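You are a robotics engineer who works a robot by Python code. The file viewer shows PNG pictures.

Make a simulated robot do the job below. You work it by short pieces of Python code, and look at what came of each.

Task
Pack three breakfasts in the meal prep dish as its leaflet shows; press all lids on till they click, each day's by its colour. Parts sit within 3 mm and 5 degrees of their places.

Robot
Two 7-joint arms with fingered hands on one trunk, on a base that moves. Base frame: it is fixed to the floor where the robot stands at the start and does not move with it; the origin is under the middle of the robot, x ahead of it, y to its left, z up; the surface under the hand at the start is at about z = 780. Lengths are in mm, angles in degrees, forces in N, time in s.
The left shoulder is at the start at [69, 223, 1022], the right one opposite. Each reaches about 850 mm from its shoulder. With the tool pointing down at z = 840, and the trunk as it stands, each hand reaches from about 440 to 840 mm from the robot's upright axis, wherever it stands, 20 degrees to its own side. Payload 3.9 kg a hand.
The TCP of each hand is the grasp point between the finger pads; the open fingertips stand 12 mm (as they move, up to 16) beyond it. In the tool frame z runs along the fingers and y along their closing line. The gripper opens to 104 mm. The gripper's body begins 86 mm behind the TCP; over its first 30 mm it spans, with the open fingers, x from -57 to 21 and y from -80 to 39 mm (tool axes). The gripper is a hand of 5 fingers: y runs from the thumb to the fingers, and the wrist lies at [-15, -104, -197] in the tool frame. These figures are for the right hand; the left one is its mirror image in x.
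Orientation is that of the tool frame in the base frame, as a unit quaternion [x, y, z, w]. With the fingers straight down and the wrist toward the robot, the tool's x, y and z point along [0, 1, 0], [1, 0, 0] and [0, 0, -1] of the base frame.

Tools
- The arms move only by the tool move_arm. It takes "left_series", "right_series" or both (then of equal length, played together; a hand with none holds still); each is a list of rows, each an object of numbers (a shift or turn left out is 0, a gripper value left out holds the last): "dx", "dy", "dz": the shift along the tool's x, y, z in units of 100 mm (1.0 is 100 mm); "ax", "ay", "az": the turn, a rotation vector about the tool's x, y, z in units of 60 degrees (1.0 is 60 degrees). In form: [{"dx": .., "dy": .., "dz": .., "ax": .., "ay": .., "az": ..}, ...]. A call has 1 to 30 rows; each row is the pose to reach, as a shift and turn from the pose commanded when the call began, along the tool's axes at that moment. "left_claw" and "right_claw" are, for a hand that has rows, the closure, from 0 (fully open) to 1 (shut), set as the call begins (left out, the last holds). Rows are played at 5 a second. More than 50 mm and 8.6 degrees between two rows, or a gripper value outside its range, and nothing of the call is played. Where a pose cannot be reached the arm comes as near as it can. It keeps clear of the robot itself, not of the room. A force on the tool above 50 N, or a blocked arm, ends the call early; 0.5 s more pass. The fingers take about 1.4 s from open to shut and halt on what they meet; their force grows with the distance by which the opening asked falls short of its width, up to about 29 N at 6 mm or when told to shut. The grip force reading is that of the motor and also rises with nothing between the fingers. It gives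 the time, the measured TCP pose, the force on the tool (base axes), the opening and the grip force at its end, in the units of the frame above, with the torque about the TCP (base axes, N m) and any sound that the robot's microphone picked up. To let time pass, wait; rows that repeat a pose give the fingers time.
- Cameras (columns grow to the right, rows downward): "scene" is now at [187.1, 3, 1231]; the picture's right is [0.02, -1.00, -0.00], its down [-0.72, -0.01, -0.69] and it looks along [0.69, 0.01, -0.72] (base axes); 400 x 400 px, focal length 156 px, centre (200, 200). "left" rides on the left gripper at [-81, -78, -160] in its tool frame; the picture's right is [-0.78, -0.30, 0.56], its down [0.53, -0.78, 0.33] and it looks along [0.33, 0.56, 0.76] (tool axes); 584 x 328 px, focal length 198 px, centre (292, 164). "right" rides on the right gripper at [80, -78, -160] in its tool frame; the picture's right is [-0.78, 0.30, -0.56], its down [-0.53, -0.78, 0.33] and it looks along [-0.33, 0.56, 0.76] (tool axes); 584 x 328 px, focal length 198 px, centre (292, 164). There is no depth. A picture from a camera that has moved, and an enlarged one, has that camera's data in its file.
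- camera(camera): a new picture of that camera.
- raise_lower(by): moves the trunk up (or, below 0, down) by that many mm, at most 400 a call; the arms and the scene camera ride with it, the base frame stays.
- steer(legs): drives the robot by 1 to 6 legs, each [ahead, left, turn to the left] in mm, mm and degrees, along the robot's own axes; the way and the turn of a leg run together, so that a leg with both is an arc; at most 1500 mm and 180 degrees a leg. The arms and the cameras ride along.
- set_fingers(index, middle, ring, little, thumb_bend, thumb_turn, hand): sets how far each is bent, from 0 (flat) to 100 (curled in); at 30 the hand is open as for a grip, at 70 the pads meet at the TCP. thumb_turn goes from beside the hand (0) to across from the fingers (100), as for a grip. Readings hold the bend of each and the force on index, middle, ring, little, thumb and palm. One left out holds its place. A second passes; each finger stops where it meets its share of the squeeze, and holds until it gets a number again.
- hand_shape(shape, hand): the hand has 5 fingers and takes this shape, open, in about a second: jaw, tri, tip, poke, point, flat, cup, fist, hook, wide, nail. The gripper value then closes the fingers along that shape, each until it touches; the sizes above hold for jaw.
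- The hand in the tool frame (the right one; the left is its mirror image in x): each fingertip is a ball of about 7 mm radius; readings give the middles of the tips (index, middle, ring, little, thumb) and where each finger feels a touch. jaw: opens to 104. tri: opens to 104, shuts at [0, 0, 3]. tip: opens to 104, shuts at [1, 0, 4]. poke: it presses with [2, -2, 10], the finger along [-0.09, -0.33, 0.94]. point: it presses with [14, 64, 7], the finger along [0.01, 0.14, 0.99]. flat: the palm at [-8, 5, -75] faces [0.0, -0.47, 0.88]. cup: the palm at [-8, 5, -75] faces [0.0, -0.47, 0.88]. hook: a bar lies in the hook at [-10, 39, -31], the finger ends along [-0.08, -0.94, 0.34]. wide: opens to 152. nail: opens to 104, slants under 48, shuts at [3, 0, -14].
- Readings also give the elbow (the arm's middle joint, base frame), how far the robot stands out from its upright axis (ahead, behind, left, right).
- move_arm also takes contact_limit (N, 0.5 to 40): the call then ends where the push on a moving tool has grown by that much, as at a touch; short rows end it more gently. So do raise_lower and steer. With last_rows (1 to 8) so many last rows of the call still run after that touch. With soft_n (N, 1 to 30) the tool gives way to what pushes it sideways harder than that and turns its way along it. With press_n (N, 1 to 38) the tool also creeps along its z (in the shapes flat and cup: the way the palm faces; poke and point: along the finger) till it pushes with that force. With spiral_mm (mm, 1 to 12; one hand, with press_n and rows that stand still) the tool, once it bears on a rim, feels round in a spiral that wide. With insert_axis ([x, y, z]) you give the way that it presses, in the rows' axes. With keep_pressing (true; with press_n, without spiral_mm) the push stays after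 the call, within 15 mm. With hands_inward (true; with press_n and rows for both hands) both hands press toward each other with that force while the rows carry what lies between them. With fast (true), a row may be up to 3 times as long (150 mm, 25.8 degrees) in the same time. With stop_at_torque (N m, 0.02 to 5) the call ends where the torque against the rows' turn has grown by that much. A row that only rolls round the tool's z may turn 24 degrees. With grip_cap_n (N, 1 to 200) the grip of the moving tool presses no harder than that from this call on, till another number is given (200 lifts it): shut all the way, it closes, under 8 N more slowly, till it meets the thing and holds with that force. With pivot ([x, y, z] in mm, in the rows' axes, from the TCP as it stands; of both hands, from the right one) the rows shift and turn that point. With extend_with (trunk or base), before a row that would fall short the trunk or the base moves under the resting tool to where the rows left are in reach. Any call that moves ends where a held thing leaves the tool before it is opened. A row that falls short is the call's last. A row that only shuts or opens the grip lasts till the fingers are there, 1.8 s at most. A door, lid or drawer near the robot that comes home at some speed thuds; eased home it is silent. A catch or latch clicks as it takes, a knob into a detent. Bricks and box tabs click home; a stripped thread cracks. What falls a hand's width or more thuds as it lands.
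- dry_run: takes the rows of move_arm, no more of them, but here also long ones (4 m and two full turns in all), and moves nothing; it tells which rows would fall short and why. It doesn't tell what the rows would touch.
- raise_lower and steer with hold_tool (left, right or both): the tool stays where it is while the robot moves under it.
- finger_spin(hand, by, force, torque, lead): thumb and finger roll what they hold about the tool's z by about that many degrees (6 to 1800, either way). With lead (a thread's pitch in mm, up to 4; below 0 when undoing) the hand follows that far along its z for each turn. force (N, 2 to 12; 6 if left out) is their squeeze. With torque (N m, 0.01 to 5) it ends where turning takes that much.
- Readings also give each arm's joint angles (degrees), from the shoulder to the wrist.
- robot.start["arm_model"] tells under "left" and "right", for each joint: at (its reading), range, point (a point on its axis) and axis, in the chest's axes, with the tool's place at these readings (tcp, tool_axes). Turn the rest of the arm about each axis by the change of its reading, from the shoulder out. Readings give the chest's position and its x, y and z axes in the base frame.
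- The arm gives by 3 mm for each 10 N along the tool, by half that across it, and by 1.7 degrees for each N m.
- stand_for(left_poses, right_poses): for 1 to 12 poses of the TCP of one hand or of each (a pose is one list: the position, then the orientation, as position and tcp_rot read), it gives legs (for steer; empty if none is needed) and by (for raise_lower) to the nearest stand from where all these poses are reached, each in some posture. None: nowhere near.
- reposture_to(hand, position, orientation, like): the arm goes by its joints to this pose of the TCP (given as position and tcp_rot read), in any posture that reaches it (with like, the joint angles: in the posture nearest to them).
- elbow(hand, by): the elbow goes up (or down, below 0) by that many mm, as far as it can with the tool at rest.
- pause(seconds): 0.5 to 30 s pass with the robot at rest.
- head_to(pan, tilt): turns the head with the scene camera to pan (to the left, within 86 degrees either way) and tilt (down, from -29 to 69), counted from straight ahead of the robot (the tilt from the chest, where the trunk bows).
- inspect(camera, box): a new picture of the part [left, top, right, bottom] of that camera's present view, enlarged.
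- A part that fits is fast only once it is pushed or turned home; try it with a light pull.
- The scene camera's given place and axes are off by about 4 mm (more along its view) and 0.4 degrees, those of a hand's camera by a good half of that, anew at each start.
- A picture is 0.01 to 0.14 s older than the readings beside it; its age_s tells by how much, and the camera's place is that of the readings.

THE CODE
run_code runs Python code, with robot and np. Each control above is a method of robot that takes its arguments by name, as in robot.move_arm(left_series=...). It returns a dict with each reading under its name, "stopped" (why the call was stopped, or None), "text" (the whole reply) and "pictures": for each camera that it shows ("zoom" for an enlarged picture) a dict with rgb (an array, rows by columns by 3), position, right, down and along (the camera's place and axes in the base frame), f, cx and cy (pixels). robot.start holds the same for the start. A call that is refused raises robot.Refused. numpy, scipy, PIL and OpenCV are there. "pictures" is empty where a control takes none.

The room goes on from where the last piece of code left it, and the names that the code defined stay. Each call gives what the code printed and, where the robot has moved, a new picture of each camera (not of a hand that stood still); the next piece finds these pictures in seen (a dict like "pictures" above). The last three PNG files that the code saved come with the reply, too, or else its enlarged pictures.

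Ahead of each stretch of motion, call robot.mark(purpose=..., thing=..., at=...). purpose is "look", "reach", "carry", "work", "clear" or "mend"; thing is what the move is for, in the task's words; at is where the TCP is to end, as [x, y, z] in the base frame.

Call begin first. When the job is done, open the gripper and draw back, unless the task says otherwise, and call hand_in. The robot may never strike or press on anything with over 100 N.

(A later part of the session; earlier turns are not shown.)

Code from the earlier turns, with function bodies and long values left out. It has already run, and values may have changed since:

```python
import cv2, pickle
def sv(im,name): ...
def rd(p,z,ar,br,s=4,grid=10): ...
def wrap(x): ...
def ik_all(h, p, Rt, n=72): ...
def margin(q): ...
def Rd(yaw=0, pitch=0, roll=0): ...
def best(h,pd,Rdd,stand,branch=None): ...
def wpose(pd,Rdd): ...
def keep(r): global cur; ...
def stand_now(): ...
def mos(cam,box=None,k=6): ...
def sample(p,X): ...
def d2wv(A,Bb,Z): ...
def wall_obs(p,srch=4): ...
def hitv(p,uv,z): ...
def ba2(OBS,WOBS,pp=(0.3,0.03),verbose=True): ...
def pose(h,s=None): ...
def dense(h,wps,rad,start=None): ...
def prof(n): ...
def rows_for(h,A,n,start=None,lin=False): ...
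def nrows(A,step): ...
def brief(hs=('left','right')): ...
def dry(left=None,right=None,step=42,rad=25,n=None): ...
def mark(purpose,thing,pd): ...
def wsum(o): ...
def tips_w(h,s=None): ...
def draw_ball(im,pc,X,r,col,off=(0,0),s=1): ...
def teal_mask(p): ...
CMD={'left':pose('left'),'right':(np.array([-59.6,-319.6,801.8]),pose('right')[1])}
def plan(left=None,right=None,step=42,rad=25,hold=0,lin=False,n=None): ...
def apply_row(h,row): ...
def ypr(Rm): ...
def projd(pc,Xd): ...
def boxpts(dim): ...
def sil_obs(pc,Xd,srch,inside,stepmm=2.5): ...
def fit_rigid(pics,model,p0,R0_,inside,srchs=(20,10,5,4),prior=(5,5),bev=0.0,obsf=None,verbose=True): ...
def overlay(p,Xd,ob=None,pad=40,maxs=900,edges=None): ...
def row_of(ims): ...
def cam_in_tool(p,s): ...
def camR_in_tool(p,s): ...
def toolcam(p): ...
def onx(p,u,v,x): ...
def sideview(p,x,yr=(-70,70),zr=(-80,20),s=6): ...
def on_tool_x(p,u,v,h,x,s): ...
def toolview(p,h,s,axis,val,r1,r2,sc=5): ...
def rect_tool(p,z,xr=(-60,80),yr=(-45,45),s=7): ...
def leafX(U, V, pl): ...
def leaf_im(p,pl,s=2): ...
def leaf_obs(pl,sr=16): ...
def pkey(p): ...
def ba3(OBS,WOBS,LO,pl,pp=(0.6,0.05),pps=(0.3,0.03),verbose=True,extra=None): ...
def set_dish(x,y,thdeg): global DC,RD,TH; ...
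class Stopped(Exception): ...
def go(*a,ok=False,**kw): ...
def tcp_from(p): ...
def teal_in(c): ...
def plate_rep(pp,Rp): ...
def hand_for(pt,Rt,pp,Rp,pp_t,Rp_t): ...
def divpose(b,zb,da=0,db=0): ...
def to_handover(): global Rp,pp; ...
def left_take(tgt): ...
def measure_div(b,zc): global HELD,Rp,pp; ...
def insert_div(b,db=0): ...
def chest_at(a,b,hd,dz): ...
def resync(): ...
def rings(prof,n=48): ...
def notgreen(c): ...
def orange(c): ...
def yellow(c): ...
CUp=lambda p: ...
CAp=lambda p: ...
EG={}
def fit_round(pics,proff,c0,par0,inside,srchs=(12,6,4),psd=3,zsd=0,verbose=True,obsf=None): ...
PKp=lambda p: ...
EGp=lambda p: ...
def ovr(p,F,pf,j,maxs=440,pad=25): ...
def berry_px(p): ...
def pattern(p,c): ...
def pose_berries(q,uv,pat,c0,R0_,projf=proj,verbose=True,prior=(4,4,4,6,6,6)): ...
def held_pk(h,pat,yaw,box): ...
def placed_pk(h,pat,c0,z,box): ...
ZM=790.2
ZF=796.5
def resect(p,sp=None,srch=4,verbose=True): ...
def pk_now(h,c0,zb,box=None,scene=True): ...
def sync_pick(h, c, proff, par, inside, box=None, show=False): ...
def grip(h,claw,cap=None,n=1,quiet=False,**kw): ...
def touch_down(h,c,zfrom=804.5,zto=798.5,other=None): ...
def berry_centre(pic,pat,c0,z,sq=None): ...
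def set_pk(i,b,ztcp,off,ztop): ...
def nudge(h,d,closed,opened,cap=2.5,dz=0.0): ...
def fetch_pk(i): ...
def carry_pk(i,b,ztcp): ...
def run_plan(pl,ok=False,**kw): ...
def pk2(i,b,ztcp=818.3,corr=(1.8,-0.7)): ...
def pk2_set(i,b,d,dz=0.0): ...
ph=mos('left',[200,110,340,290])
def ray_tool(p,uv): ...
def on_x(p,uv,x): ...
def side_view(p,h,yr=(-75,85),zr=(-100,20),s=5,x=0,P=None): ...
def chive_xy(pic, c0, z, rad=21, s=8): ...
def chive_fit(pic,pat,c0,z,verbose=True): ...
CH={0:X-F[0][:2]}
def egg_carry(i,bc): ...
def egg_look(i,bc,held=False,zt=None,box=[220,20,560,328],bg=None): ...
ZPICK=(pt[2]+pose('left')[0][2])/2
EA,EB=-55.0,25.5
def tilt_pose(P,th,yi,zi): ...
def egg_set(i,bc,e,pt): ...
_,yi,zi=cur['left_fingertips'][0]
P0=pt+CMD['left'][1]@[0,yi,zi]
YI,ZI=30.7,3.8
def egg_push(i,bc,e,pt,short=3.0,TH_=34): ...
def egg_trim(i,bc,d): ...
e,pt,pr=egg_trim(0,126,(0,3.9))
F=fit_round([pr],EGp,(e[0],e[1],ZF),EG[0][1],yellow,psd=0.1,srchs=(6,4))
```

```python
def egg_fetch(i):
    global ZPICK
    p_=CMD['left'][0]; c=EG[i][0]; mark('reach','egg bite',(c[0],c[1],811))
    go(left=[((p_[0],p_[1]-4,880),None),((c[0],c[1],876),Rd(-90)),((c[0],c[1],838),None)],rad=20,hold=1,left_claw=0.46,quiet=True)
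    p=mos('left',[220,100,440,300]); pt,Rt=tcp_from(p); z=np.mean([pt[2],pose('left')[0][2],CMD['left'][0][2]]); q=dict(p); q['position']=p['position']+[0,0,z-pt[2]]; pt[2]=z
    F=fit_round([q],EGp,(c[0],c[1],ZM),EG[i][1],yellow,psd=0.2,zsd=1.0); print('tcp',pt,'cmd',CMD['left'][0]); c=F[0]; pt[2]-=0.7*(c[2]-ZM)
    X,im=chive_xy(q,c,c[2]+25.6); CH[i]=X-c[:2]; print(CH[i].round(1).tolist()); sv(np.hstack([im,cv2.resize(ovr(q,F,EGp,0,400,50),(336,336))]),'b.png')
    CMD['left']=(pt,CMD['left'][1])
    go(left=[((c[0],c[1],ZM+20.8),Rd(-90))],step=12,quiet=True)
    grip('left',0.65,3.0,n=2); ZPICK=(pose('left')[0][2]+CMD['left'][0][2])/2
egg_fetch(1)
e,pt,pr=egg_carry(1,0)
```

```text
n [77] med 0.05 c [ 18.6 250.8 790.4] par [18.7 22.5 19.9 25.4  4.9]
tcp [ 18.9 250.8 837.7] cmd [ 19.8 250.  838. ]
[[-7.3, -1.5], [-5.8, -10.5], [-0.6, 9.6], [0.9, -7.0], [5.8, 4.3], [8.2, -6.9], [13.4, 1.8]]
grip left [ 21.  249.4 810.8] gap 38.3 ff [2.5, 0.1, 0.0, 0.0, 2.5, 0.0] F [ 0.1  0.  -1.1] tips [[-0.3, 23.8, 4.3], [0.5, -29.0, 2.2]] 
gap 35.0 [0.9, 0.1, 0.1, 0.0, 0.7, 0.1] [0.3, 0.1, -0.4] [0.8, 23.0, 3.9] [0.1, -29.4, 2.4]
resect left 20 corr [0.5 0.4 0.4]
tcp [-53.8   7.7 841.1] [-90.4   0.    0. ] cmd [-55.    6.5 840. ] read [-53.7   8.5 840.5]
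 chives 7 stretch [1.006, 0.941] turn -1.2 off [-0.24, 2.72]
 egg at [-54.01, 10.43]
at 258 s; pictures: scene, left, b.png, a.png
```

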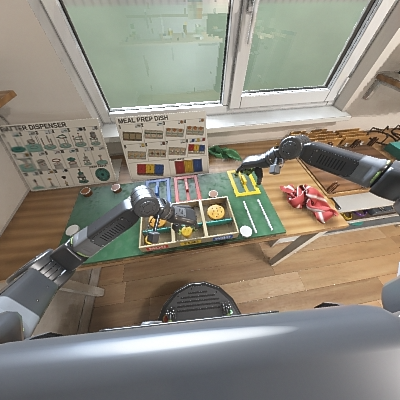

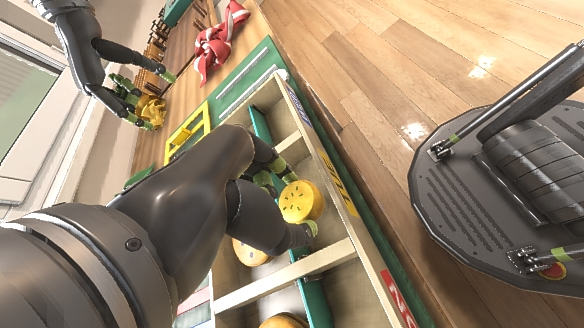

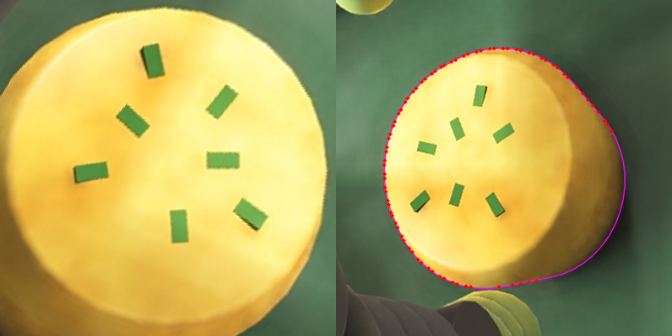

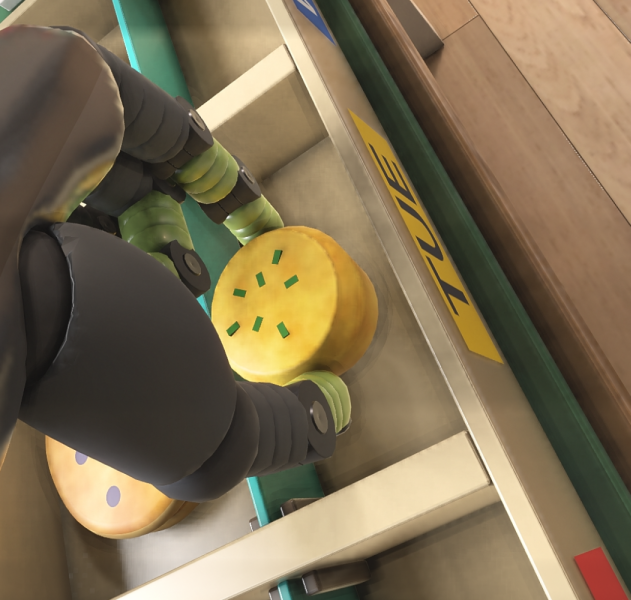

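```python
EA=-55.4
e,pt,pr=egg_set(1,0,e,pt)
F=fit_round([pr],EGp,(e[0],e[1],ZF),EG[1][1],yellow,psd=0.1,srchs=(6,4))
dry(left=[tilt_pose((-55,-3,809),34,YI,ZI)])
```

```text
F [0.9, -0.3, 0.1] [0.8, 0.0, 0.0, 0.1, 1.0, 0.0] [-55.8   4.2 817.7]
48.3 [0.1, 0.0, 0.1, 0.0, 0.1, 0.0] [-0.6, 31.8, 3.4] [0.2, -31.7, 2.8]
resect left 16 corr [-0.2  0.3  0.6]
tcp [-56.8   4.3 817.7] [-90.4  -0.    0.1] cmd [-55.2   6.  817.4] read [-55.9   4.5 817.9]
 chives 7 stretch [1.005, 0.997] turn -1.0 off [-0.07, 2.3]
 egg at [-56.88, 6.62]
n [75] med 0.07 c [-57.    6.6 796.5] par [18.6 22.4 19.8 25.4  4.9]
7 rows: every row is in reach
left fingertips at the last pose, as now bent (base frame): [[424.0, 37.0, 808.0], [432.0, 35.0, 870.0], [447.0, 28.0, 878.0], [458.0, 21.0, 884.0], [441.0, 86.0, 844.0]]
at 260 s; pictures: scene, left, a.png
```

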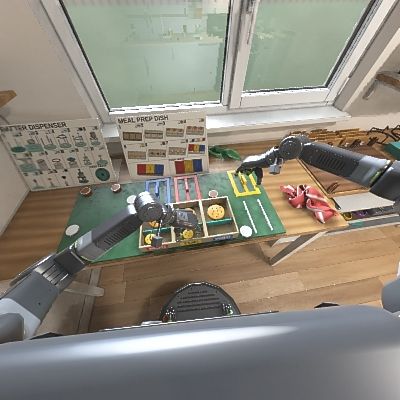

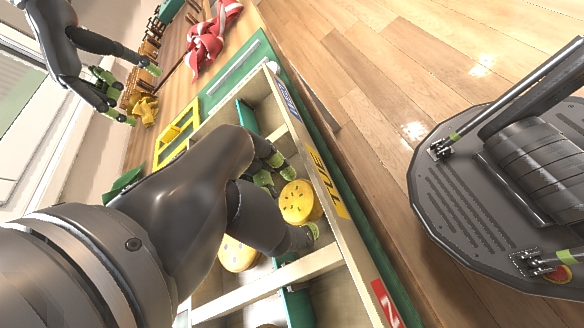

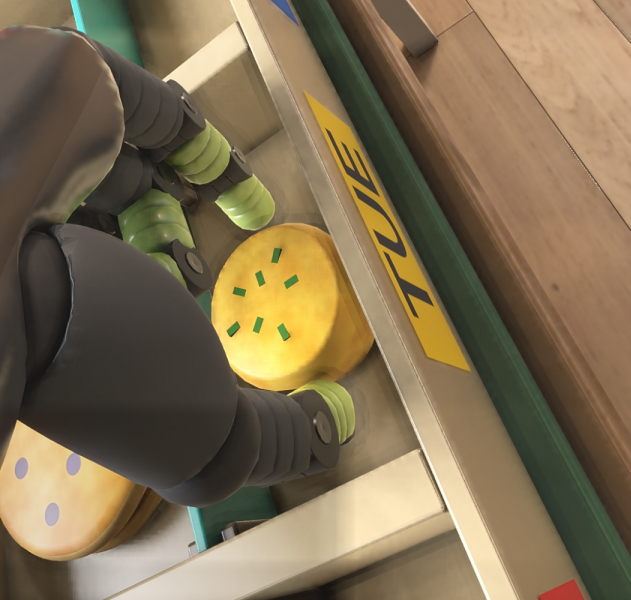

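```python
EA=-55.2
def egg_push(i,bc,e,pt,short=2.0,TH_=34):
    CMD['left']=(pt,CMD['left'][1]); yi,zi=YI,ZI
    P0=pt+CMD['left'][1]@[0,yi,zi]; T=np.array([EA,bc+EB]); u=T-e; u/=np.linalg.norm(u); P1=np.r_[T-u*(28.2+short),P0[2]-3]
    mark('work','egg bite',tilt_pose(P1,TH_,yi,zi)[0]); W=[]
    for s in np.linspace(0.125,1,8):
        b=P0[1]+(P1[1]-P0[1])*s**1.25; al=P1[0]+(b-P1[1])*u[0]/u[1]
        W.append(tilt_pose((P0[0]+(al-P0[0])*min(1,4*s),b,P0[2]+(P1[2]-P0[2])*s),TH_*s,yi,zi))
    go(left=W,rad=0,step=32,hold=1,quiet=True,contact_limit=6); print('F',cur['left_ft_force'],cur['left_finger forces'])
    r_=egg_look(i,bc,bg=bc+EB,box=[200,20,584,328]); print(' index at',r_[1]+tcp_from(r_[2])[1]@[0,yi,zi]-[0,bc,0])
    F=fit_round([r_[2]],EGp,(*r_[0],ZF),EG[i][1],yellow,psd=0.1,srchs=(6,4)); return r_
e,pt,pr=egg_push(1,0,np.array([-56.9,6.6]),pt,short=1.0)
```

```text
F [-0.1, -0.7, 0.0] [0.0, 0.0, 0.0, 0.0, 0.0, 0.0]
resect left 18 corr [-0.7  0.8  0.5]
tcp [-56.5  18.8 830.3] [-90.1 -34.    0.1] cmd [-57.8  19.7 831.2] read [-56.3  18.3 829.9]
 chives 5 stretch [1.002, 0.993] turn -1.5 off [-1.09, -1.09]
 egg at [-56.09, 24.41]
 index at [-56.5  -4.5 810. ]
n [76] med 0.07 c [-56.   23.2 796.5] par [18.7 22.4 19.9 25.4  4.9]
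at 262 s; pictures: scene, left, a.png
```

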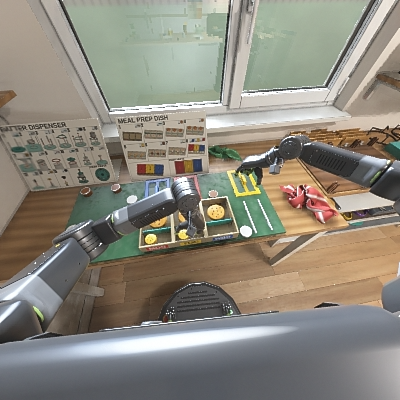

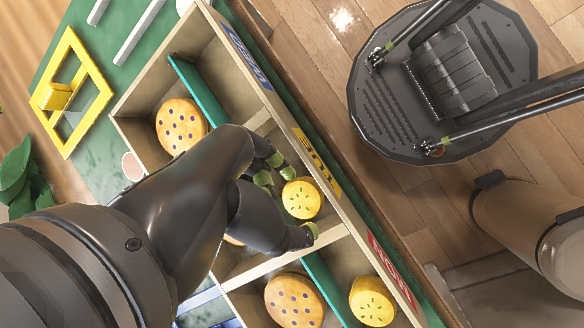

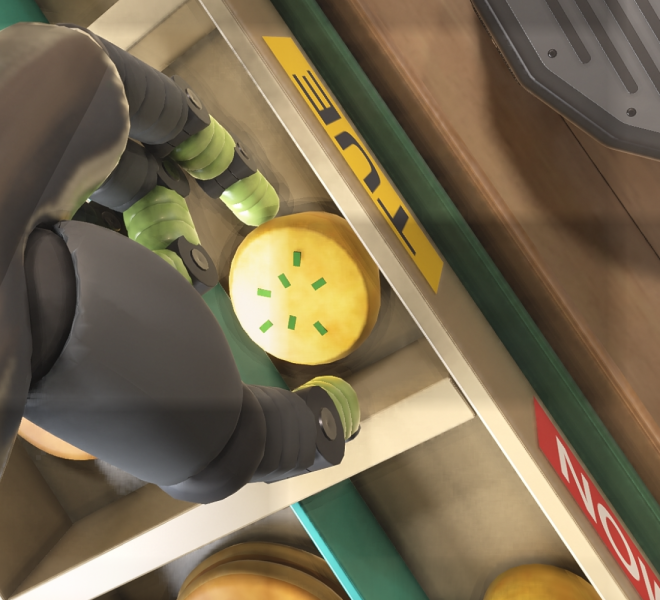

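```python
t,th=chive_fit(pr,CH[1],np.array([-55,126+25.5]),ZF+25.6)
e,pt,pr=egg_trim(1,0,(0.5,2.3))
F=fit_round([pr],EGp,(e[0],e[1],ZF),EG[1][1],yellow,psd=0.1,srchs=(6,4))
t,th=chive_fit(pr,CH[1],np.array([-55,126+25.5]),ZF+25.6)
```

```text
chives 7 stretch [1.002, 0.998] turn 1.9 off [0.61, 1.95]
F [0.5, -0.5, 0.2] [0.1, 0.0, 0.0, 0.0, 0.0, 0.0]
resect left 18 corr [ 0.3  0.  -0.4]
tcp [-56.8  21.9 830.5] [-90.1 -33.8   0.1] cmd [-57.3  22.  831.2] read [-56.4  21.4 830.5]
 chives 5 stretch [1.002, 0.994] turn -2.0 off [-1.23, 1.88]
 egg at [-56.23, 27.38]
n [77] med 0.06 c [-56.2  26.1 796.5] par [18.7 22.4 19.9 25.4  4.9]
 chives 7 stretch [1.001, 0.995] turn 1.9 off [0.58, 1.78]
at 263 s; pictures: scene, left, a.png
```

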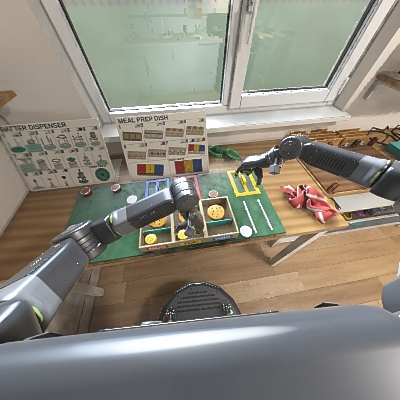

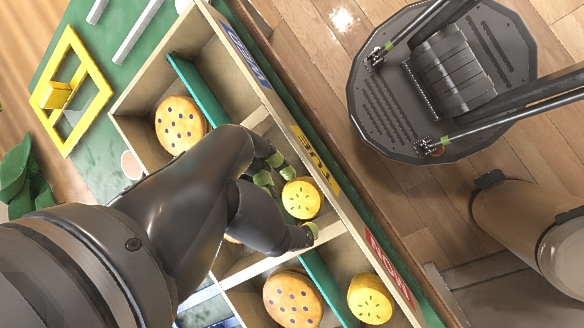

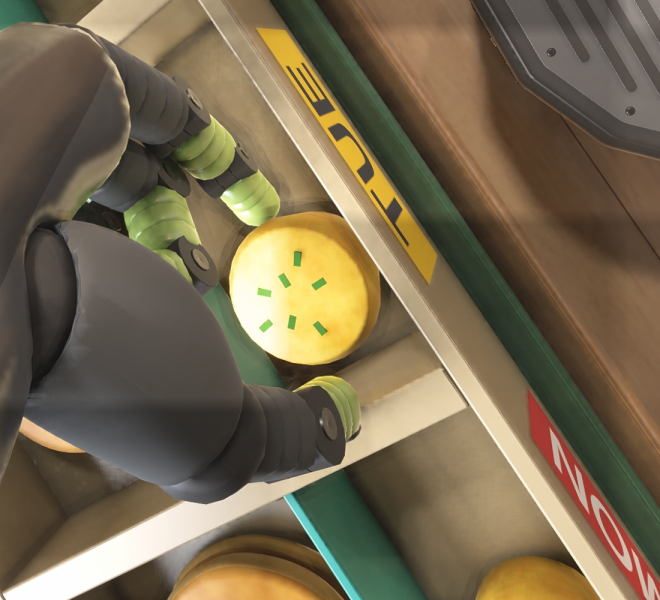

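```python
egg_fetch(2)
p_=CMD['left'][0]
dry(left=[((p_[0],p_[1],874),None),((-55,-120,874),None),((-55,-120,817),None),tilt_pose((-55,-129,809),34,YI,ZI)],rad=10)
ps=mos('scene',[125,160,255,255]); psr=resect(ps); sv(ps['rgb'],'c.png')
for b in (126,0):
    chive_fit(psr,CH[1],np.array([-55,b+25.5]),ZF+25.6)
    F=fit_round([psr],EGp,(-55,b+25.5,ZF),EG[1][1],yellow,psd=0.1,srchs=(6,4))
```

```text
n [77] med 0.03 c [ 92.8 250.9 790.3] par [18.8 22.5 20.3 25.   4.5]
tcp [ 92.7 249.7 835.9] cmd [ 94.8 249.9 838. ]
[[-7.3, -1.5], [-5.7, -10.5], [-0.5, 9.5], [1.0, -7.0], [5.9, 4.3], [8.3, -6.9], [13.4, 1.8]]
grip left [ 95.4 251.1 811.8] gap 37.5 ff [2.7, 0.0, 0.1, 0.0, 2.7, 0.0] F [ 0.3  0.4 -0.1] tips [[-0.5, 26.3, 3.6], [-0.1, -28.1, 3.2]] 
19 rows: every row is in reach
left fingertips at the last pose, as now bent (base frame): [[388.0, -77.0, 813.0], [393.0, -86.0, 877.0], [409.0, -94.0, 884.0], [418.0, -100.0, 889.0], [403.0, -35.0, 844.0]]
resect scene 58 corr [ 0.  -0.   0.2]
 chives 7 stretch [0.998, 0.987] turn 2.1 off [0.6, 1.26]
n [74] med 0.12 c [-54.1 151.4 796.5] par [18.6 22.4 19.9 25.4  5. ]
 chives 7 stretch [0.992, 0.988] turn -2.2 off [-1.24, 1.91]
n [55] med 0.1 c [-56.1  26.3 796.5] par [18.7 22.4 19.9 25.4  4.9]
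at 269 s; pictures: scene, left, b.png, c.png
```

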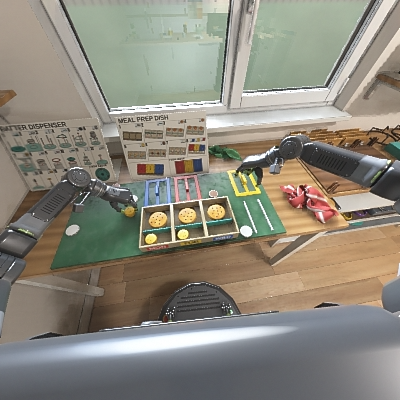

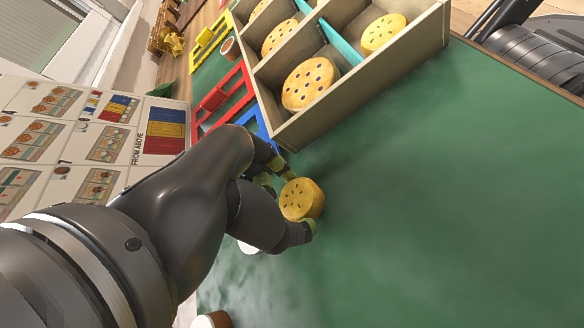

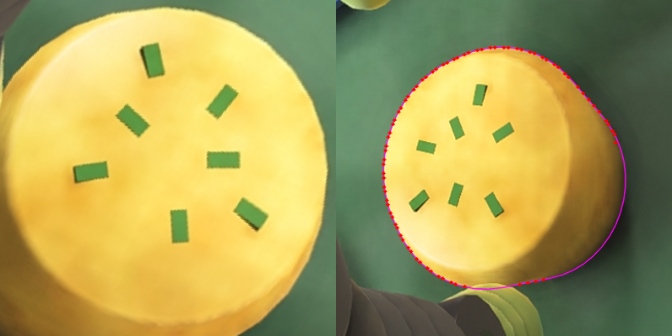

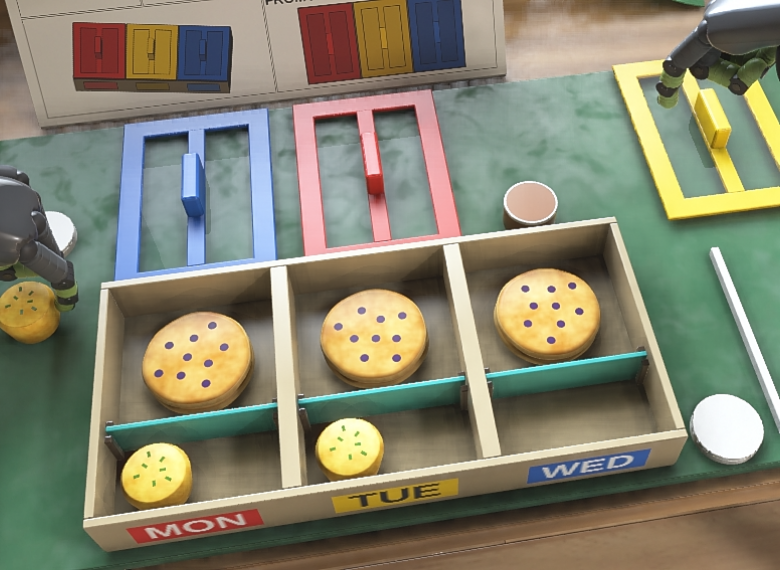

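```python
e,pt,pr=egg_carry(2,-126)
```

```text
!! off target left [ -55.  -119.5  840. ] [ -51.9 -118.1  842.7]
gap 36.2 [1.9, 0.0, 0.1, 0.0, 1.9, 0.0] [-0.7, -0.2, -0.3] [0.3, 25.6, 3.8] [-0.3, -25.2, 3.3]
resect left 10 corr [0.4 1.1 0.8]
tcp [ -51.9 -119.3  842. ] [-90.2   0.2   0. ] cmd [ -55.  -119.5  840. ] read [ -51.9 -118.1  842.7]
 chives 7 stretch [1.005, 0.898] turn -0.7 off [-1.71, 0.1]
 egg at [-53.63, 6.84]
at 273 s; pictures: scene, left, a.png
```

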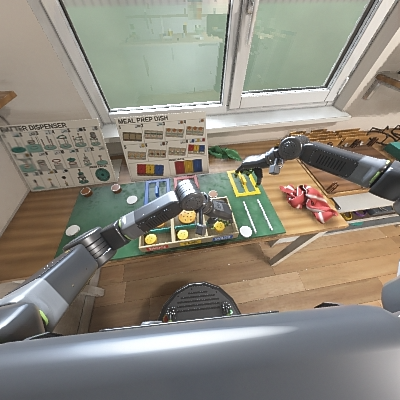

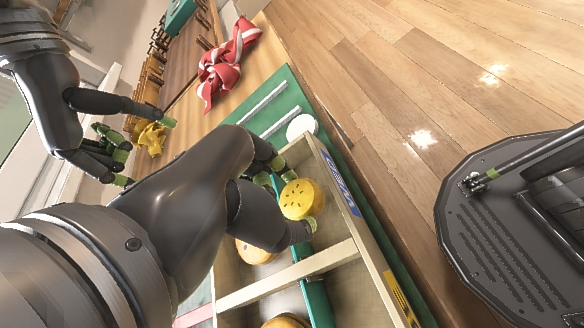

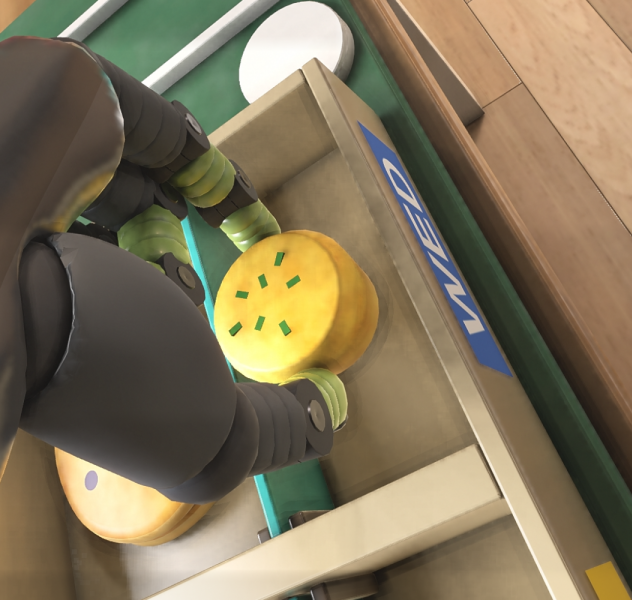

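```python
EA=-54.8
e,pt,pr=egg_set(2,-126,e,pt)
F=fit_round([pr],EGp,(e[0],e[1],ZF),EG[1][1],yellow,psd=0.1,srchs=(6,4))
```

```text
F [1.0, -0.3, 0.2] [2.3, 0.0, 0.0, 0.0, 2.2, 0.0] [ -52.7 -119.9  816.8]
46.5 [0.0, 0.1, 0.0, 0.0, 0.1, 0.0] [-0.2, 31.0, 4.1] [1.1, -32.3, 2.6]
resect left 7 corr [0.4 0.5 0.1]
tcp [ -52.9 -120.   816.8] [-90.3   0.2   0. ] cmd [ -53.1 -120.   817.9] read [ -52.7 -119.9  816.8]
 chives 7 stretch [0.994, 0.987] turn -0.8 off [-1.91, 0.68]
 egg at [-54.83, 6.69]
n [92] med 0.13 c [ -54.9 -119.3  796.5] par [18.6 22.4 19.8 25.4  4.9]
at 275 s; pictures: scene, left, a.png
```

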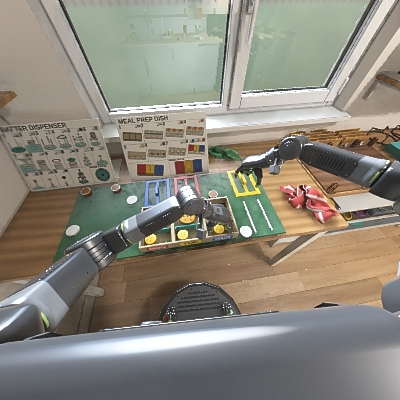

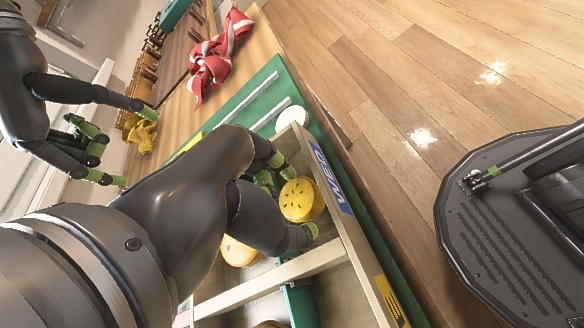

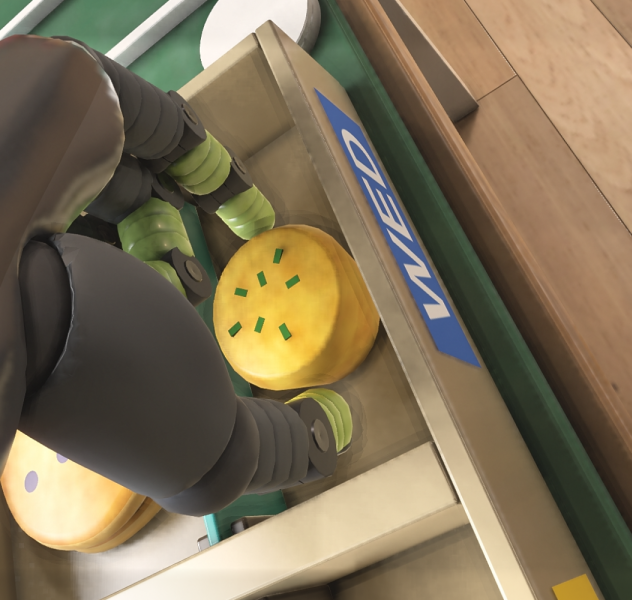

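```python
EA=-55.2
e,pt,pr=egg_push(2,-126,np.array([-54.9,-119.3]),pt,short=0.6)
```

```text
F [0.3, -1.0, -0.3] [0.0, 0.0, 0.0, 0.0, 0.0, 0.1]
resect left 15 corr [0.3 1.4 0.7]
tcp [ -54.7 -106.7  830.7] [-90.1 -33.7  -0. ] cmd [ -54.7 -106.   830.3] read [ -54.7 -105.8  831.2]
 chives 5 stretch [0.998, 0.993] turn -3.1 off [0.03, 0.1]
 egg at [-54.97, 25.6]
 index at [-54.8  -4.2 810.5]
n [90] med 0.07 c [ -54.9 -101.7  796.5] par [18.7 22.4 20.2 25.   4.6]
at 278 s; pictures: scene, left, a.png
```

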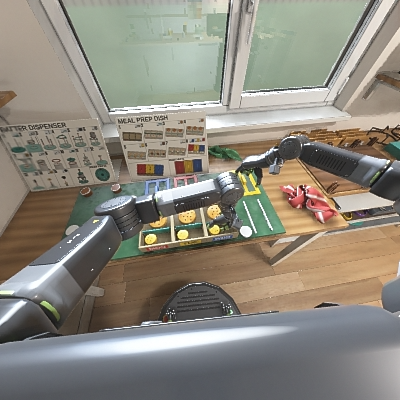

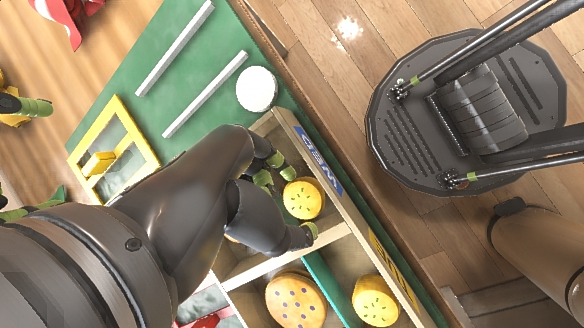

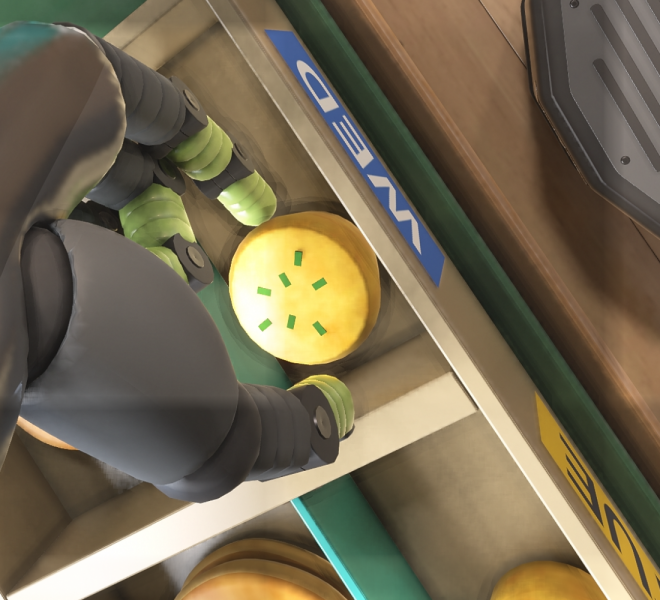

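```python
pR=mos('right',[0,0,300,328]); sv(cv2.resize(pR['rgb'],None,fx=.5,fy=.5,interpolation=cv2.INTER_AREA),'a.png')
pL=mos('left',[200,110,340,290]); sv(pL['rgb'],'b.png')
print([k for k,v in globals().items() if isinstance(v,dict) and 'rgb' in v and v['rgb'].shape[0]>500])
```

```text
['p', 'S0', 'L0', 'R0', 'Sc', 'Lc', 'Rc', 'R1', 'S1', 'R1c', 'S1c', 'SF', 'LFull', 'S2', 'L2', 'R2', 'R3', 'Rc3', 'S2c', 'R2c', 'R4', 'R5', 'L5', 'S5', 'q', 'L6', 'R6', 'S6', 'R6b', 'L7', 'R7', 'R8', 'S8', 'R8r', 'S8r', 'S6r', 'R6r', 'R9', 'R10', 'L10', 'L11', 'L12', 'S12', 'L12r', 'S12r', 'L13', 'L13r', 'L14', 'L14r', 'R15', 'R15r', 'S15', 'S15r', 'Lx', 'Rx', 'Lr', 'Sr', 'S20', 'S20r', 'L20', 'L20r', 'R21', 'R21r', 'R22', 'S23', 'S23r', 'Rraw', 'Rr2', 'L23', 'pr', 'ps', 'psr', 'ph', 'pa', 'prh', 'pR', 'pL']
at 278 s; pictures: a.png, b.png
```

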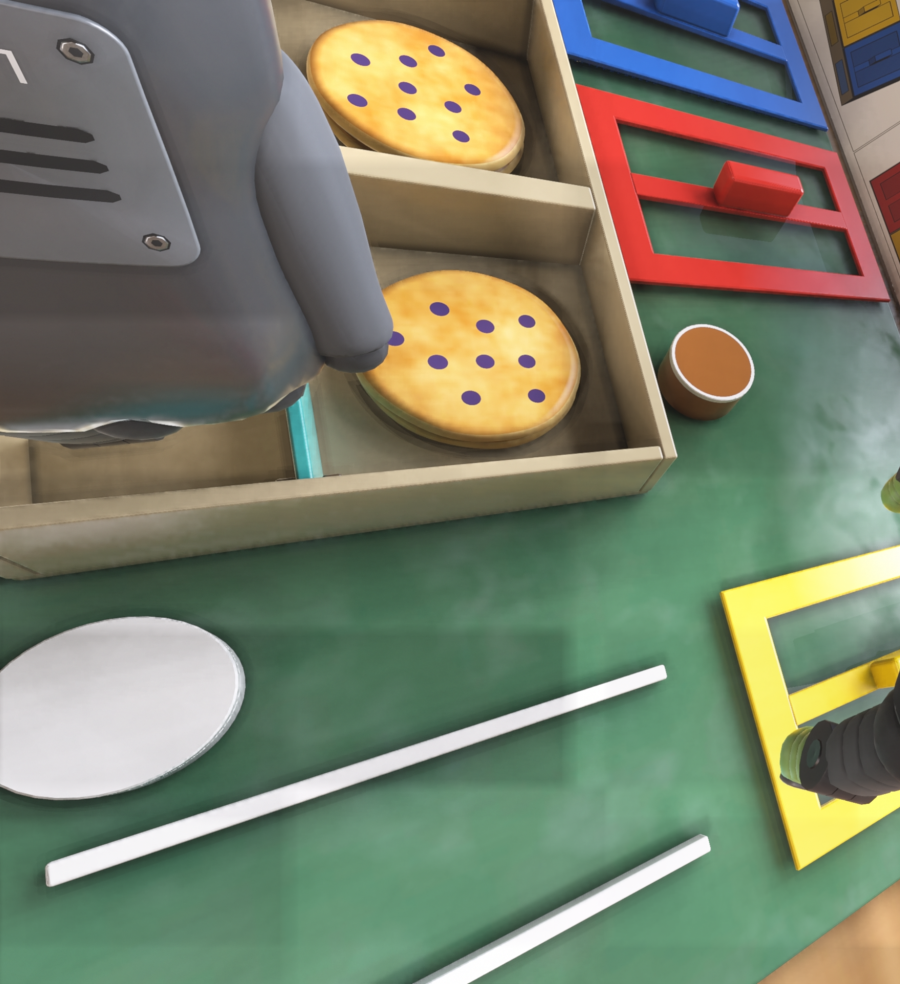

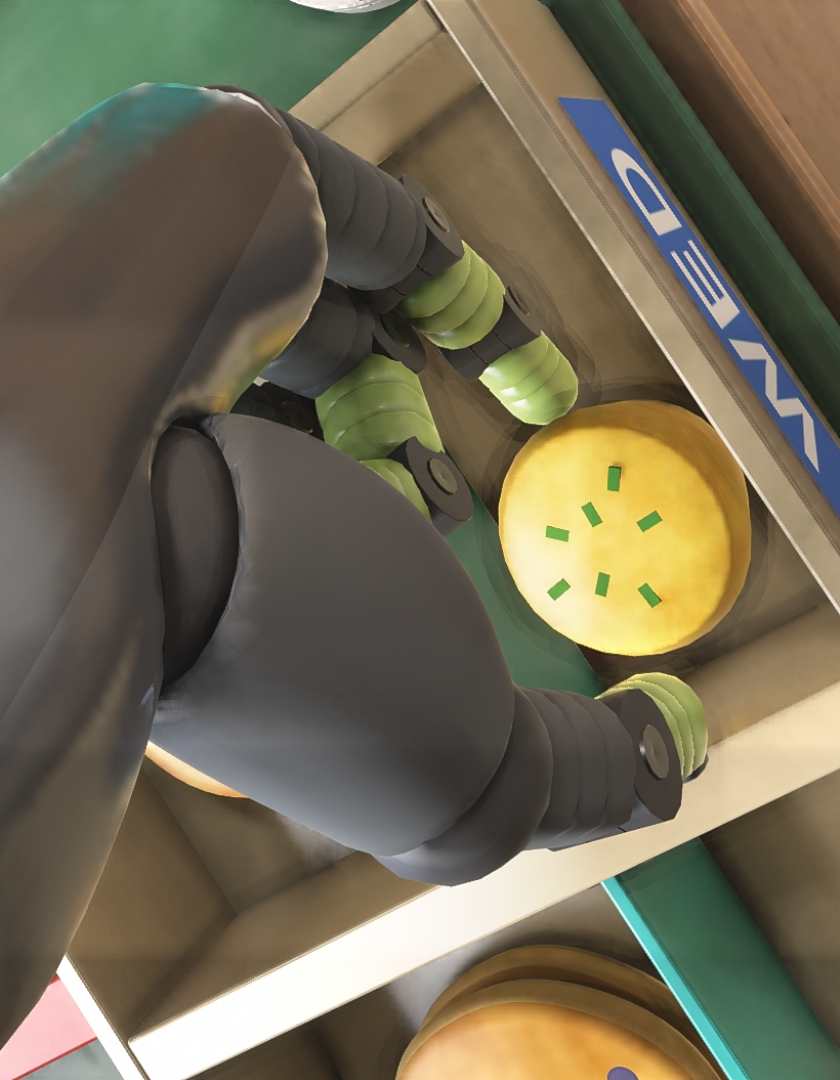

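```python
for nm,uv,x in [('PIP',(434,216),-12.5),('DIP',(516,303),-7.5),('tipI',(539,385),0),('IP',(654,751),-10),('tipT',(665,722),0)]:
    print(nm,on_x(pL,uv,x).round(1))
for nm,uv,x in [('PIP',(422,180),-12.5)]: print(nm,on_x(ph,uv,x).round(1))
print(cur['left_fingertips'])
```

```text
PIP [-12.5  40.3 -36.9]
DIP [-7.5 38.8 -9.5]
tipI [ 0.  31.   3.8]
IP [-10.  -41.1 -21.1]
tipT [  0.  -30.9   5.7]
PIP [-12.5  48.  -36.9]
[[-0.2, 31.0, 4.1], [7.5, -3.6, -48.3], [24.4, -7.3, -56.9], [36.8, -8.4, -62.2], [0.3, -32.5, 2.4]]
at 278 s; pictures: none, as the robot has not moved
```

```python
def fingers(half_i,half_t,h='left'):
    # capsule samples (tool frame): points and radii for index and thumb with the tip centres at +half_i, -half_t
    sx=-1 if h=='left' else 1
    di=np.interp(half_i,[22,31,46.6],[10.0,7.8,1.6]); pi_=np.interp(half_i,[22,31,46.6],[15,9.5,1.4]); dt=np.interp(half_t,[22,32.3,47.9],[11,8.8,3.2])
    I=[(0,half_i,3.8,7),(sx*1,half_i+di,3.8-np.sqrt(15.4**2-di**2),7.3),(sx*4.5,half_i+pi_,-36.9,8.5),(sx*10,30,-73,9.5)]
    T=[(0,-half_t,2.9,7.5),(0,-half_t-dt,2.9-np.sqrt(25.2**2-dt**2),8.2),(0,-44-(half_t-32)*0.2,-50,10)]
    Cu=[[(-sx*11,29,-31,8),(-sx*10,2,-31,7.5)],[(-sx*27,26,-35,8),(-sx*26,0,-37,7.5)],[(-sx*43,22,-43,7),(-sx*40,0,-46,7)]]
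    def samp(C,n=8): C=np.array(C,float); return np.vstack([C[k]+np.outer(np.linspace(0,1,n),C[k+1]-C[k]) for k in range(len(C)-1)])
    return samp(I),samp(T),np.vstack([samp(c,4) for c in Cu])
def sd_box(X,lo,hi):
    d=np.maximum(np.array(lo)-X,X-np.array(hi)); return np.linalg.norm(np.maximum(d,0),axis=-1)+np.minimum(d.max(-1),0)
OBS={'front':((-90,-200,790),(-84,200,836)),'right':((-90,-69,790),(90,-57,836)),'left':((-90,57,790),(90,69,836)),'div':((-25.15,-57,796),(-21.15,57,828.5)),'rib':((-30.3,-57,796),(-16,-52,826.5))}
def sd_egg(X,c=(-55,25.5)):
    r=np.linalg.norm(X[...,:2]-np.array(c),axis=-1); z=X[...,2]-ZF; Pp=np.array([(18.7,0),(22.5,20.3),(20,25.3),(0,26.5)]); d=np.full(r.shape,1e9)
    for p0,p1 in zip(Pp[:-1],Pp[1:]):
        v=p1-p0; t=np.clip(((r-p0[0])*v[0]+(z-p0[1])*v[1])/(v@v),0,1); d=np.minimum(d,np.hypot(r-p0[0]-t*v[0],z-p0[1]-t*v[1]))
    return d
def clear(tcp,Rr,hi,ht,h='left',detail=False,egg=(-55,25.5)):
    out={}
    for nm,S in zip('ITC',fingers(hi,ht,h)):
        X=tcp+S[:,:3]@Rr.T
        for k,(lo,hi_) in OBS.items(): out[nm+':'+k]=(sd_box(X,lo,hi_)-S[:,3]).min()
        out[nm+':egg']=(sd_egg(X,egg)-S[:,3]).min()
    return {k:round(v,1) for k,v in out.items() if v<4} if detail else min(out.values())
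def grasp_pose(c,zb,yaw,pitch,roll,xo,Rad):
    Rr=Rd(yaw,pitch,roll); xh=np.array([-np.sin(np.radians(yaw)),np.cos(np.radians(yaw)),0])
    mid=np.array([c[0],c[1],zb])+xo*xh; hi=np.sqrt((Rad+7)**2-xo**2); ht=np.sqrt((Rad+7.5)**2-xo**2)
    return mid-Rr@[0,0,3.35],Rr,hi,ht
def zmin(c,yaw,pitch,roll,xo,Rad,op=1.5,m=0.4):
    lo,hi_=812,845
    for _ in range(9):
        z=(lo+hi_)/2; t,Rr,hi,ht=grasp_pose(c,z,yaw,pitch,roll,xo,Rad)
        if clear(t,Rr,hi+op,ht+op)>m: hi_=z
        else: lo=z
    return hi_
print(Rd(-50,0,15).round(2))
import itertools
for Rad,nm in ((21.0,'cup'),(24.1,'cap')):
  for yaws in (range(-58,-39,3),range(43,58,3),range(-137,-122,3)):
    for xos in ((0,),(-2,0,2),(-4,4)):
        res=[(zmin((-55.4,-25.2),y,0,r,xo,Rad),y,r,xo) for y in yaws for r in (-20,-10,0,10,20) for xo in xos]; res.sort()
        print(nm,[tuple(round(v,1) for v in r) for r in res[:2]])
```

```text
[[ 0.7  0.6  0.2]
 [ 0.6 -0.8  0.2]
 [ 0.3  0.  -1. ]]
cup [(831.5, -49, -20, 0), (833.1, -49, -10, 0)]
cup [(828.9, -46, -10, 2), (829.3, -49, -20, 2)]
cup [(829.1, -52, -20, 4), (829.3, -49, -10, 4)]
cup [(832.7, 49, 0, 0), (834.0, 52, -20, 0)]
cup [(832.7, 49, 0, 0), (833.3, 46, 0, -2)]
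cup [(833.3, 55, 10, 4), (833.4, 43, -10, -4)]
cup [(834.4, -131, 0, 0), (834.6, -131, -10, 0)]
cup [(834.0, -134, 0, 2), (834.2, -128, -10, -2)]
cup [(833.8, -125, -10, -4), (834.0, -137, 0, 4)]
cap [(839.3, -49, -20, 0), (839.3, -49, -10, 0)]
cap [(833.1, -49, -20, 2), (834.6, -49, -10, 2)]
cap [(833.0, -52, -20, 4), (833.1, -49, -20, 4)]
cap [(839.6, 49, -10, 0), (839.6, 49, 0, 0)]
cap [(839.6, 49, -10, 0), (839.6, 49, 0, 0)]
cap [(839.9, 55, 20, 4), (840.0, 43, -20, -4)]
cap [(838.3, -131, 0, 0), (838.4, -131, -10, 0)]
cap [(838.3, -131, 0, 0), (838.4, -131, -10, 0)]
cap [(839.2, -137, -20, 4), (839.2, -137, -10, 4)]
at 278 s; pictures: none, as the robot has not moved
```

```python
from scipy.optimize import minimize
def zmin_f(c,yaw,pitch,roll,xo,Rad,op=1.5,m=0.4):
    lo,hi_=812,845
    for _ in range(12):
        z=(lo+hi_)/2; t,Rr,hi,ht=grasp_pose(c,z,yaw,pitch,roll,xo,Rad)
        if clear(t,Rr,hi+op,ht+op)>m: hi_=z
        else: lo=z
    return hi_
for Rad in (21.0,24.1):
  for c in ((-55.4,-25.2),(-56,-24.6),(-56.5,-24),(-57.3,-23)):
    res=[(zmin_f(c,y,0,r,xo,Rad),y,r,xo) for y in (-56,-53,-50,-47,-44) for r in (-18,-10) for xo in (0,1.5,3)]; res.sort()
    z,y,r,xo=res[0]; t,Rr,hi,ht=grasp_pose(c,z,y,0,r,xo,Rad)
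    print(Rad,c,[tuple(round(v,1) for v in r) for r in res[:3]],clear(t,Rr,hi+1.5,ht+1.5,detail=True))
st=stand_now()+(0,)
for nm,pd,ys in [('cu0',(245.7,470.4,818),(-50,-30,-15,0)),('cu1',(244.9,330,818),(-50,-30)),('cu2',(128.6,-133.9,818),(-90,-70,-50)),('ca0',(47,480.8,801),(-50,)),('ca1',(170,250,801),(-50,)),('ca2',(-72,-230.5,801),(-50,-30,-10))]+[('set',(-55,b-25,z),(-49,)) for b in(126,0,-126) for z in(830,875)]:
    print(nm,pd,[(y,r,round(best('left',pd,Rd(y,0,r),st,-1)[0],1)) for y in ys for r in (0,-14)])
```

```text
21.0 (-55.4, -25.2) [(829.0, -47, -18, 1.5), (829.1, -47, -10, 1.5), (829.1, -50, -18, 3)] {'I:right': np.float64(1.3), 'I:div': np.float64(0.8), 'I:rib': np.float64(0.4), 'T:front': np.float64(1.4)}
21.0 (-56, -24.6) [(827.6, -47, -18, 1.5), (827.7, -50, -18, 3), (828.1, -50, -10, 3)] {'I:right': np.float64(1.4), 'I:div': np.float64(0.5), 'I:rib': np.float64(0.4), 'T:front': np.float64(0.7)}
21.0 (-56.5, -24) [(826.4, -50, -18, 3), (826.8, -50, -10, 3), (827.0, -50, -18, 1.5)] {'I:right': np.float64(1.2), 'I:div': np.float64(0.4), 'I:rib': np.float64(0.4), 'T:front': np.float64(2.7)}
21.0 (-57.3, -23) [(824.5, -50, -10, 3), (825.0, -50, -18, 1.5), (825.1, -50, -18, 3)] {'I:right': np.float64(0.7), 'I:div': np.float64(0.9), 'I:rib': np.float64(0.4), 'T:front': np.float64(0.6), 'T:egg': np.float64(3.2)}
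24.1 (-55.4, -25.2) [(833.0, -50, -18, 3), (833.2, -47, -18, 3), (833.3, -47, -10, 3)] {'I:right': np.float64(0.5), 'I:div': np.float64(1.2), 'I:rib': np.float64(0.4), 'T:front': np.float64(2.3)}
24.1 (-56, -24.6) [(832.3, -50, -18, 3), (832.3, -50, -10, 3), (834.0, -50, -18, 1.5)] {'I:right': np.float64(0.9), 'I:div': np.float64(1.5), 'I:rib': np.float64(0.4), 'T:front': np.float64(1.6)}
24.1 (-56.5, -24) [(831.4, -50, -18, 3), (831.4, -50, -10, 3), (833.1, -53, -18, 3)] {'I:right': np.float64(1.2), 'I:div': np.float64(1.5), 'I:rib': np.float64(0.4), 'T:front': np.float64(1.1)}
24.1 (-57.3, -23) [(829.8, -53, -18, 3), (831.5, -53, -10, 3), (833.0, -53, -18, 1.5)] {'I:right': np.float64(0.4), 'I:div': np.float64(2.5), 'I:rib': np.float64(0.6), 'T:front': np.float64(1.9)}
cu0 (245.7, 470.4, 818) [(-50, 0, -99), (-50, -14, -99), (-30, 0, -99), (-30, -14, -99), (-15, 0, np.float64(35.5)), (-15, -14, -99), (0, 0, np.float64(46.2)), (0, -14, np.float64(30.8))]
cu1 (244.9, 330, 818) [(-50, 0, np.float64(34.8)), (-50, -14, -99), (-30, 0, np.float64(52.4)), (-30, -14, np.float64(31.3))]
cu2 (128.6, -133.9, 818) [(-90, 0, np.float64(21.5)), (-90, -14, -99), (-70, 0, np.float64(27.0)), (-70, -14, np.float64(22.3)), (-50, 0, np.float64(28.1)), (-50, -14, np.float64(29.3))]
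ca0 (47, 480.8, 801) [(-50, 0, np.float64(56.1)), (-50, -14, np.float64(43.5))]
ca1 (170, 250, 801) [(-50, 0, np.float64(70.2)), (-50, -14, np.float64(55.9))]
ca2 (-72, -230.5, 801) [(-50, 0, np.float64(-90.0)), (-50, -14, np.float64(22.4)), (-30, 0, np.float64(-90.0)), (-30, -14, np.float64(-90.0)), (-10, 0, np.float64(-90.0)), (-10, -14, np.float64(-90.0))]
set (-55, 101, 830) [(-49, 0, np.float64(14.7)), (-49, -14, np.float64(21.5))]
set (-55, 101, 875) [(-49, 0, np.float64(10.2)), (-49, -14, np.float64(17.0))]
set (-55, -25, 830) [(-49, 0, np.float64(23.8)), (-49, -14, np.float64(27.8))]
set (-55, -25, 875) [(-49, 0, np.float64(19.7)), (-49, -14, np.float64(23.5))]
set (-55, -151, 830) [(-49, 0, np.float64(30.9)), (-49, -14, np.float64(36.5))]
set (-55, -151, 875) [(-49, 0, np.float64(30.7)), (-49, -14, np.float64(36.8))]
at 278 s; pictures: none, as the robot has not moved
```

```python
for nm,pd,ys in [('cu2',(128.6,-133.9,818),(-50,0,47,90)),('ca2',(-72,-230.5,801),(-30,0,20)),('set',(-55,-151,830),(-49,131)),('set',(-55,-25,830),(-49,131))]:
    print(nm,pd,[(y,r,float(round(best('right',pd,Rd(y,0,r),st,-1)[0])),float(round(best('right',pd,Rd(y,0,r),st,1)[0]))) for y in ys for r in (-14,14)])
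print(cur['right_joint angles'])
ps=mos('scene',[0,110,130,230]); sv(rd(ps,790,(130,380),(230,620),s=2.5,grid=50),'a.png')
pq=mos('right',[0,0,300,328]); F=fit_round([pq],CUp,(128.6,-133.9,ZM),(20.3,21.2,26.3),notgreen,psd=0.5); sv(ovr(pq,F,CUp,0,700,30),'b.png')
```

```text
cu2 (128.6, -133.9, 818) [(-50, -14, 28.0, 28.0), (-50, 14, 36.0, 27.0), (0, -14, 44.0, 25.0), (0, 14, 52.0, 26.0), (47, -14, 53.0, 23.0), (47, 14, 57.0, 29.0), (90, -14, 57.0, 57.0), (90, 14, 24.0, 24.0)]
ca2 (-72, -230.5, 801) [(-30, -14, 19.0, 19.0), (-30, 14, 12.0, -8.0), (0, -14, 13.0, 2.0), (0, 14, 17.0, 15.0), (20, -14, 13.0, -4.0), (20, 14, 23.0, 23.0)]
set (-55, -151, 830) [(-49, -14, 19.0, 19.0), (-49, 14, 14.0, 14.0), (131, -14, 42.0, 42.0), (131, 14, 36.0, 36.0)]
set (-55, -25, 830) [(-49, -14, 10.0, 10.0), (-49, 14, 9.0, 21.0), (131, -14, 43.0, 43.0), (131, 14, 39.0, 39.0)]
[78.8, 55.7, -89.0, 88.6, 97.6, -45.8, -24.5]
n [76] med 0.06 c [ 128.2 -132.7  790.2] par [20.6 21.1 25.9]
at 278 s; pictures: a.png, b.png
```

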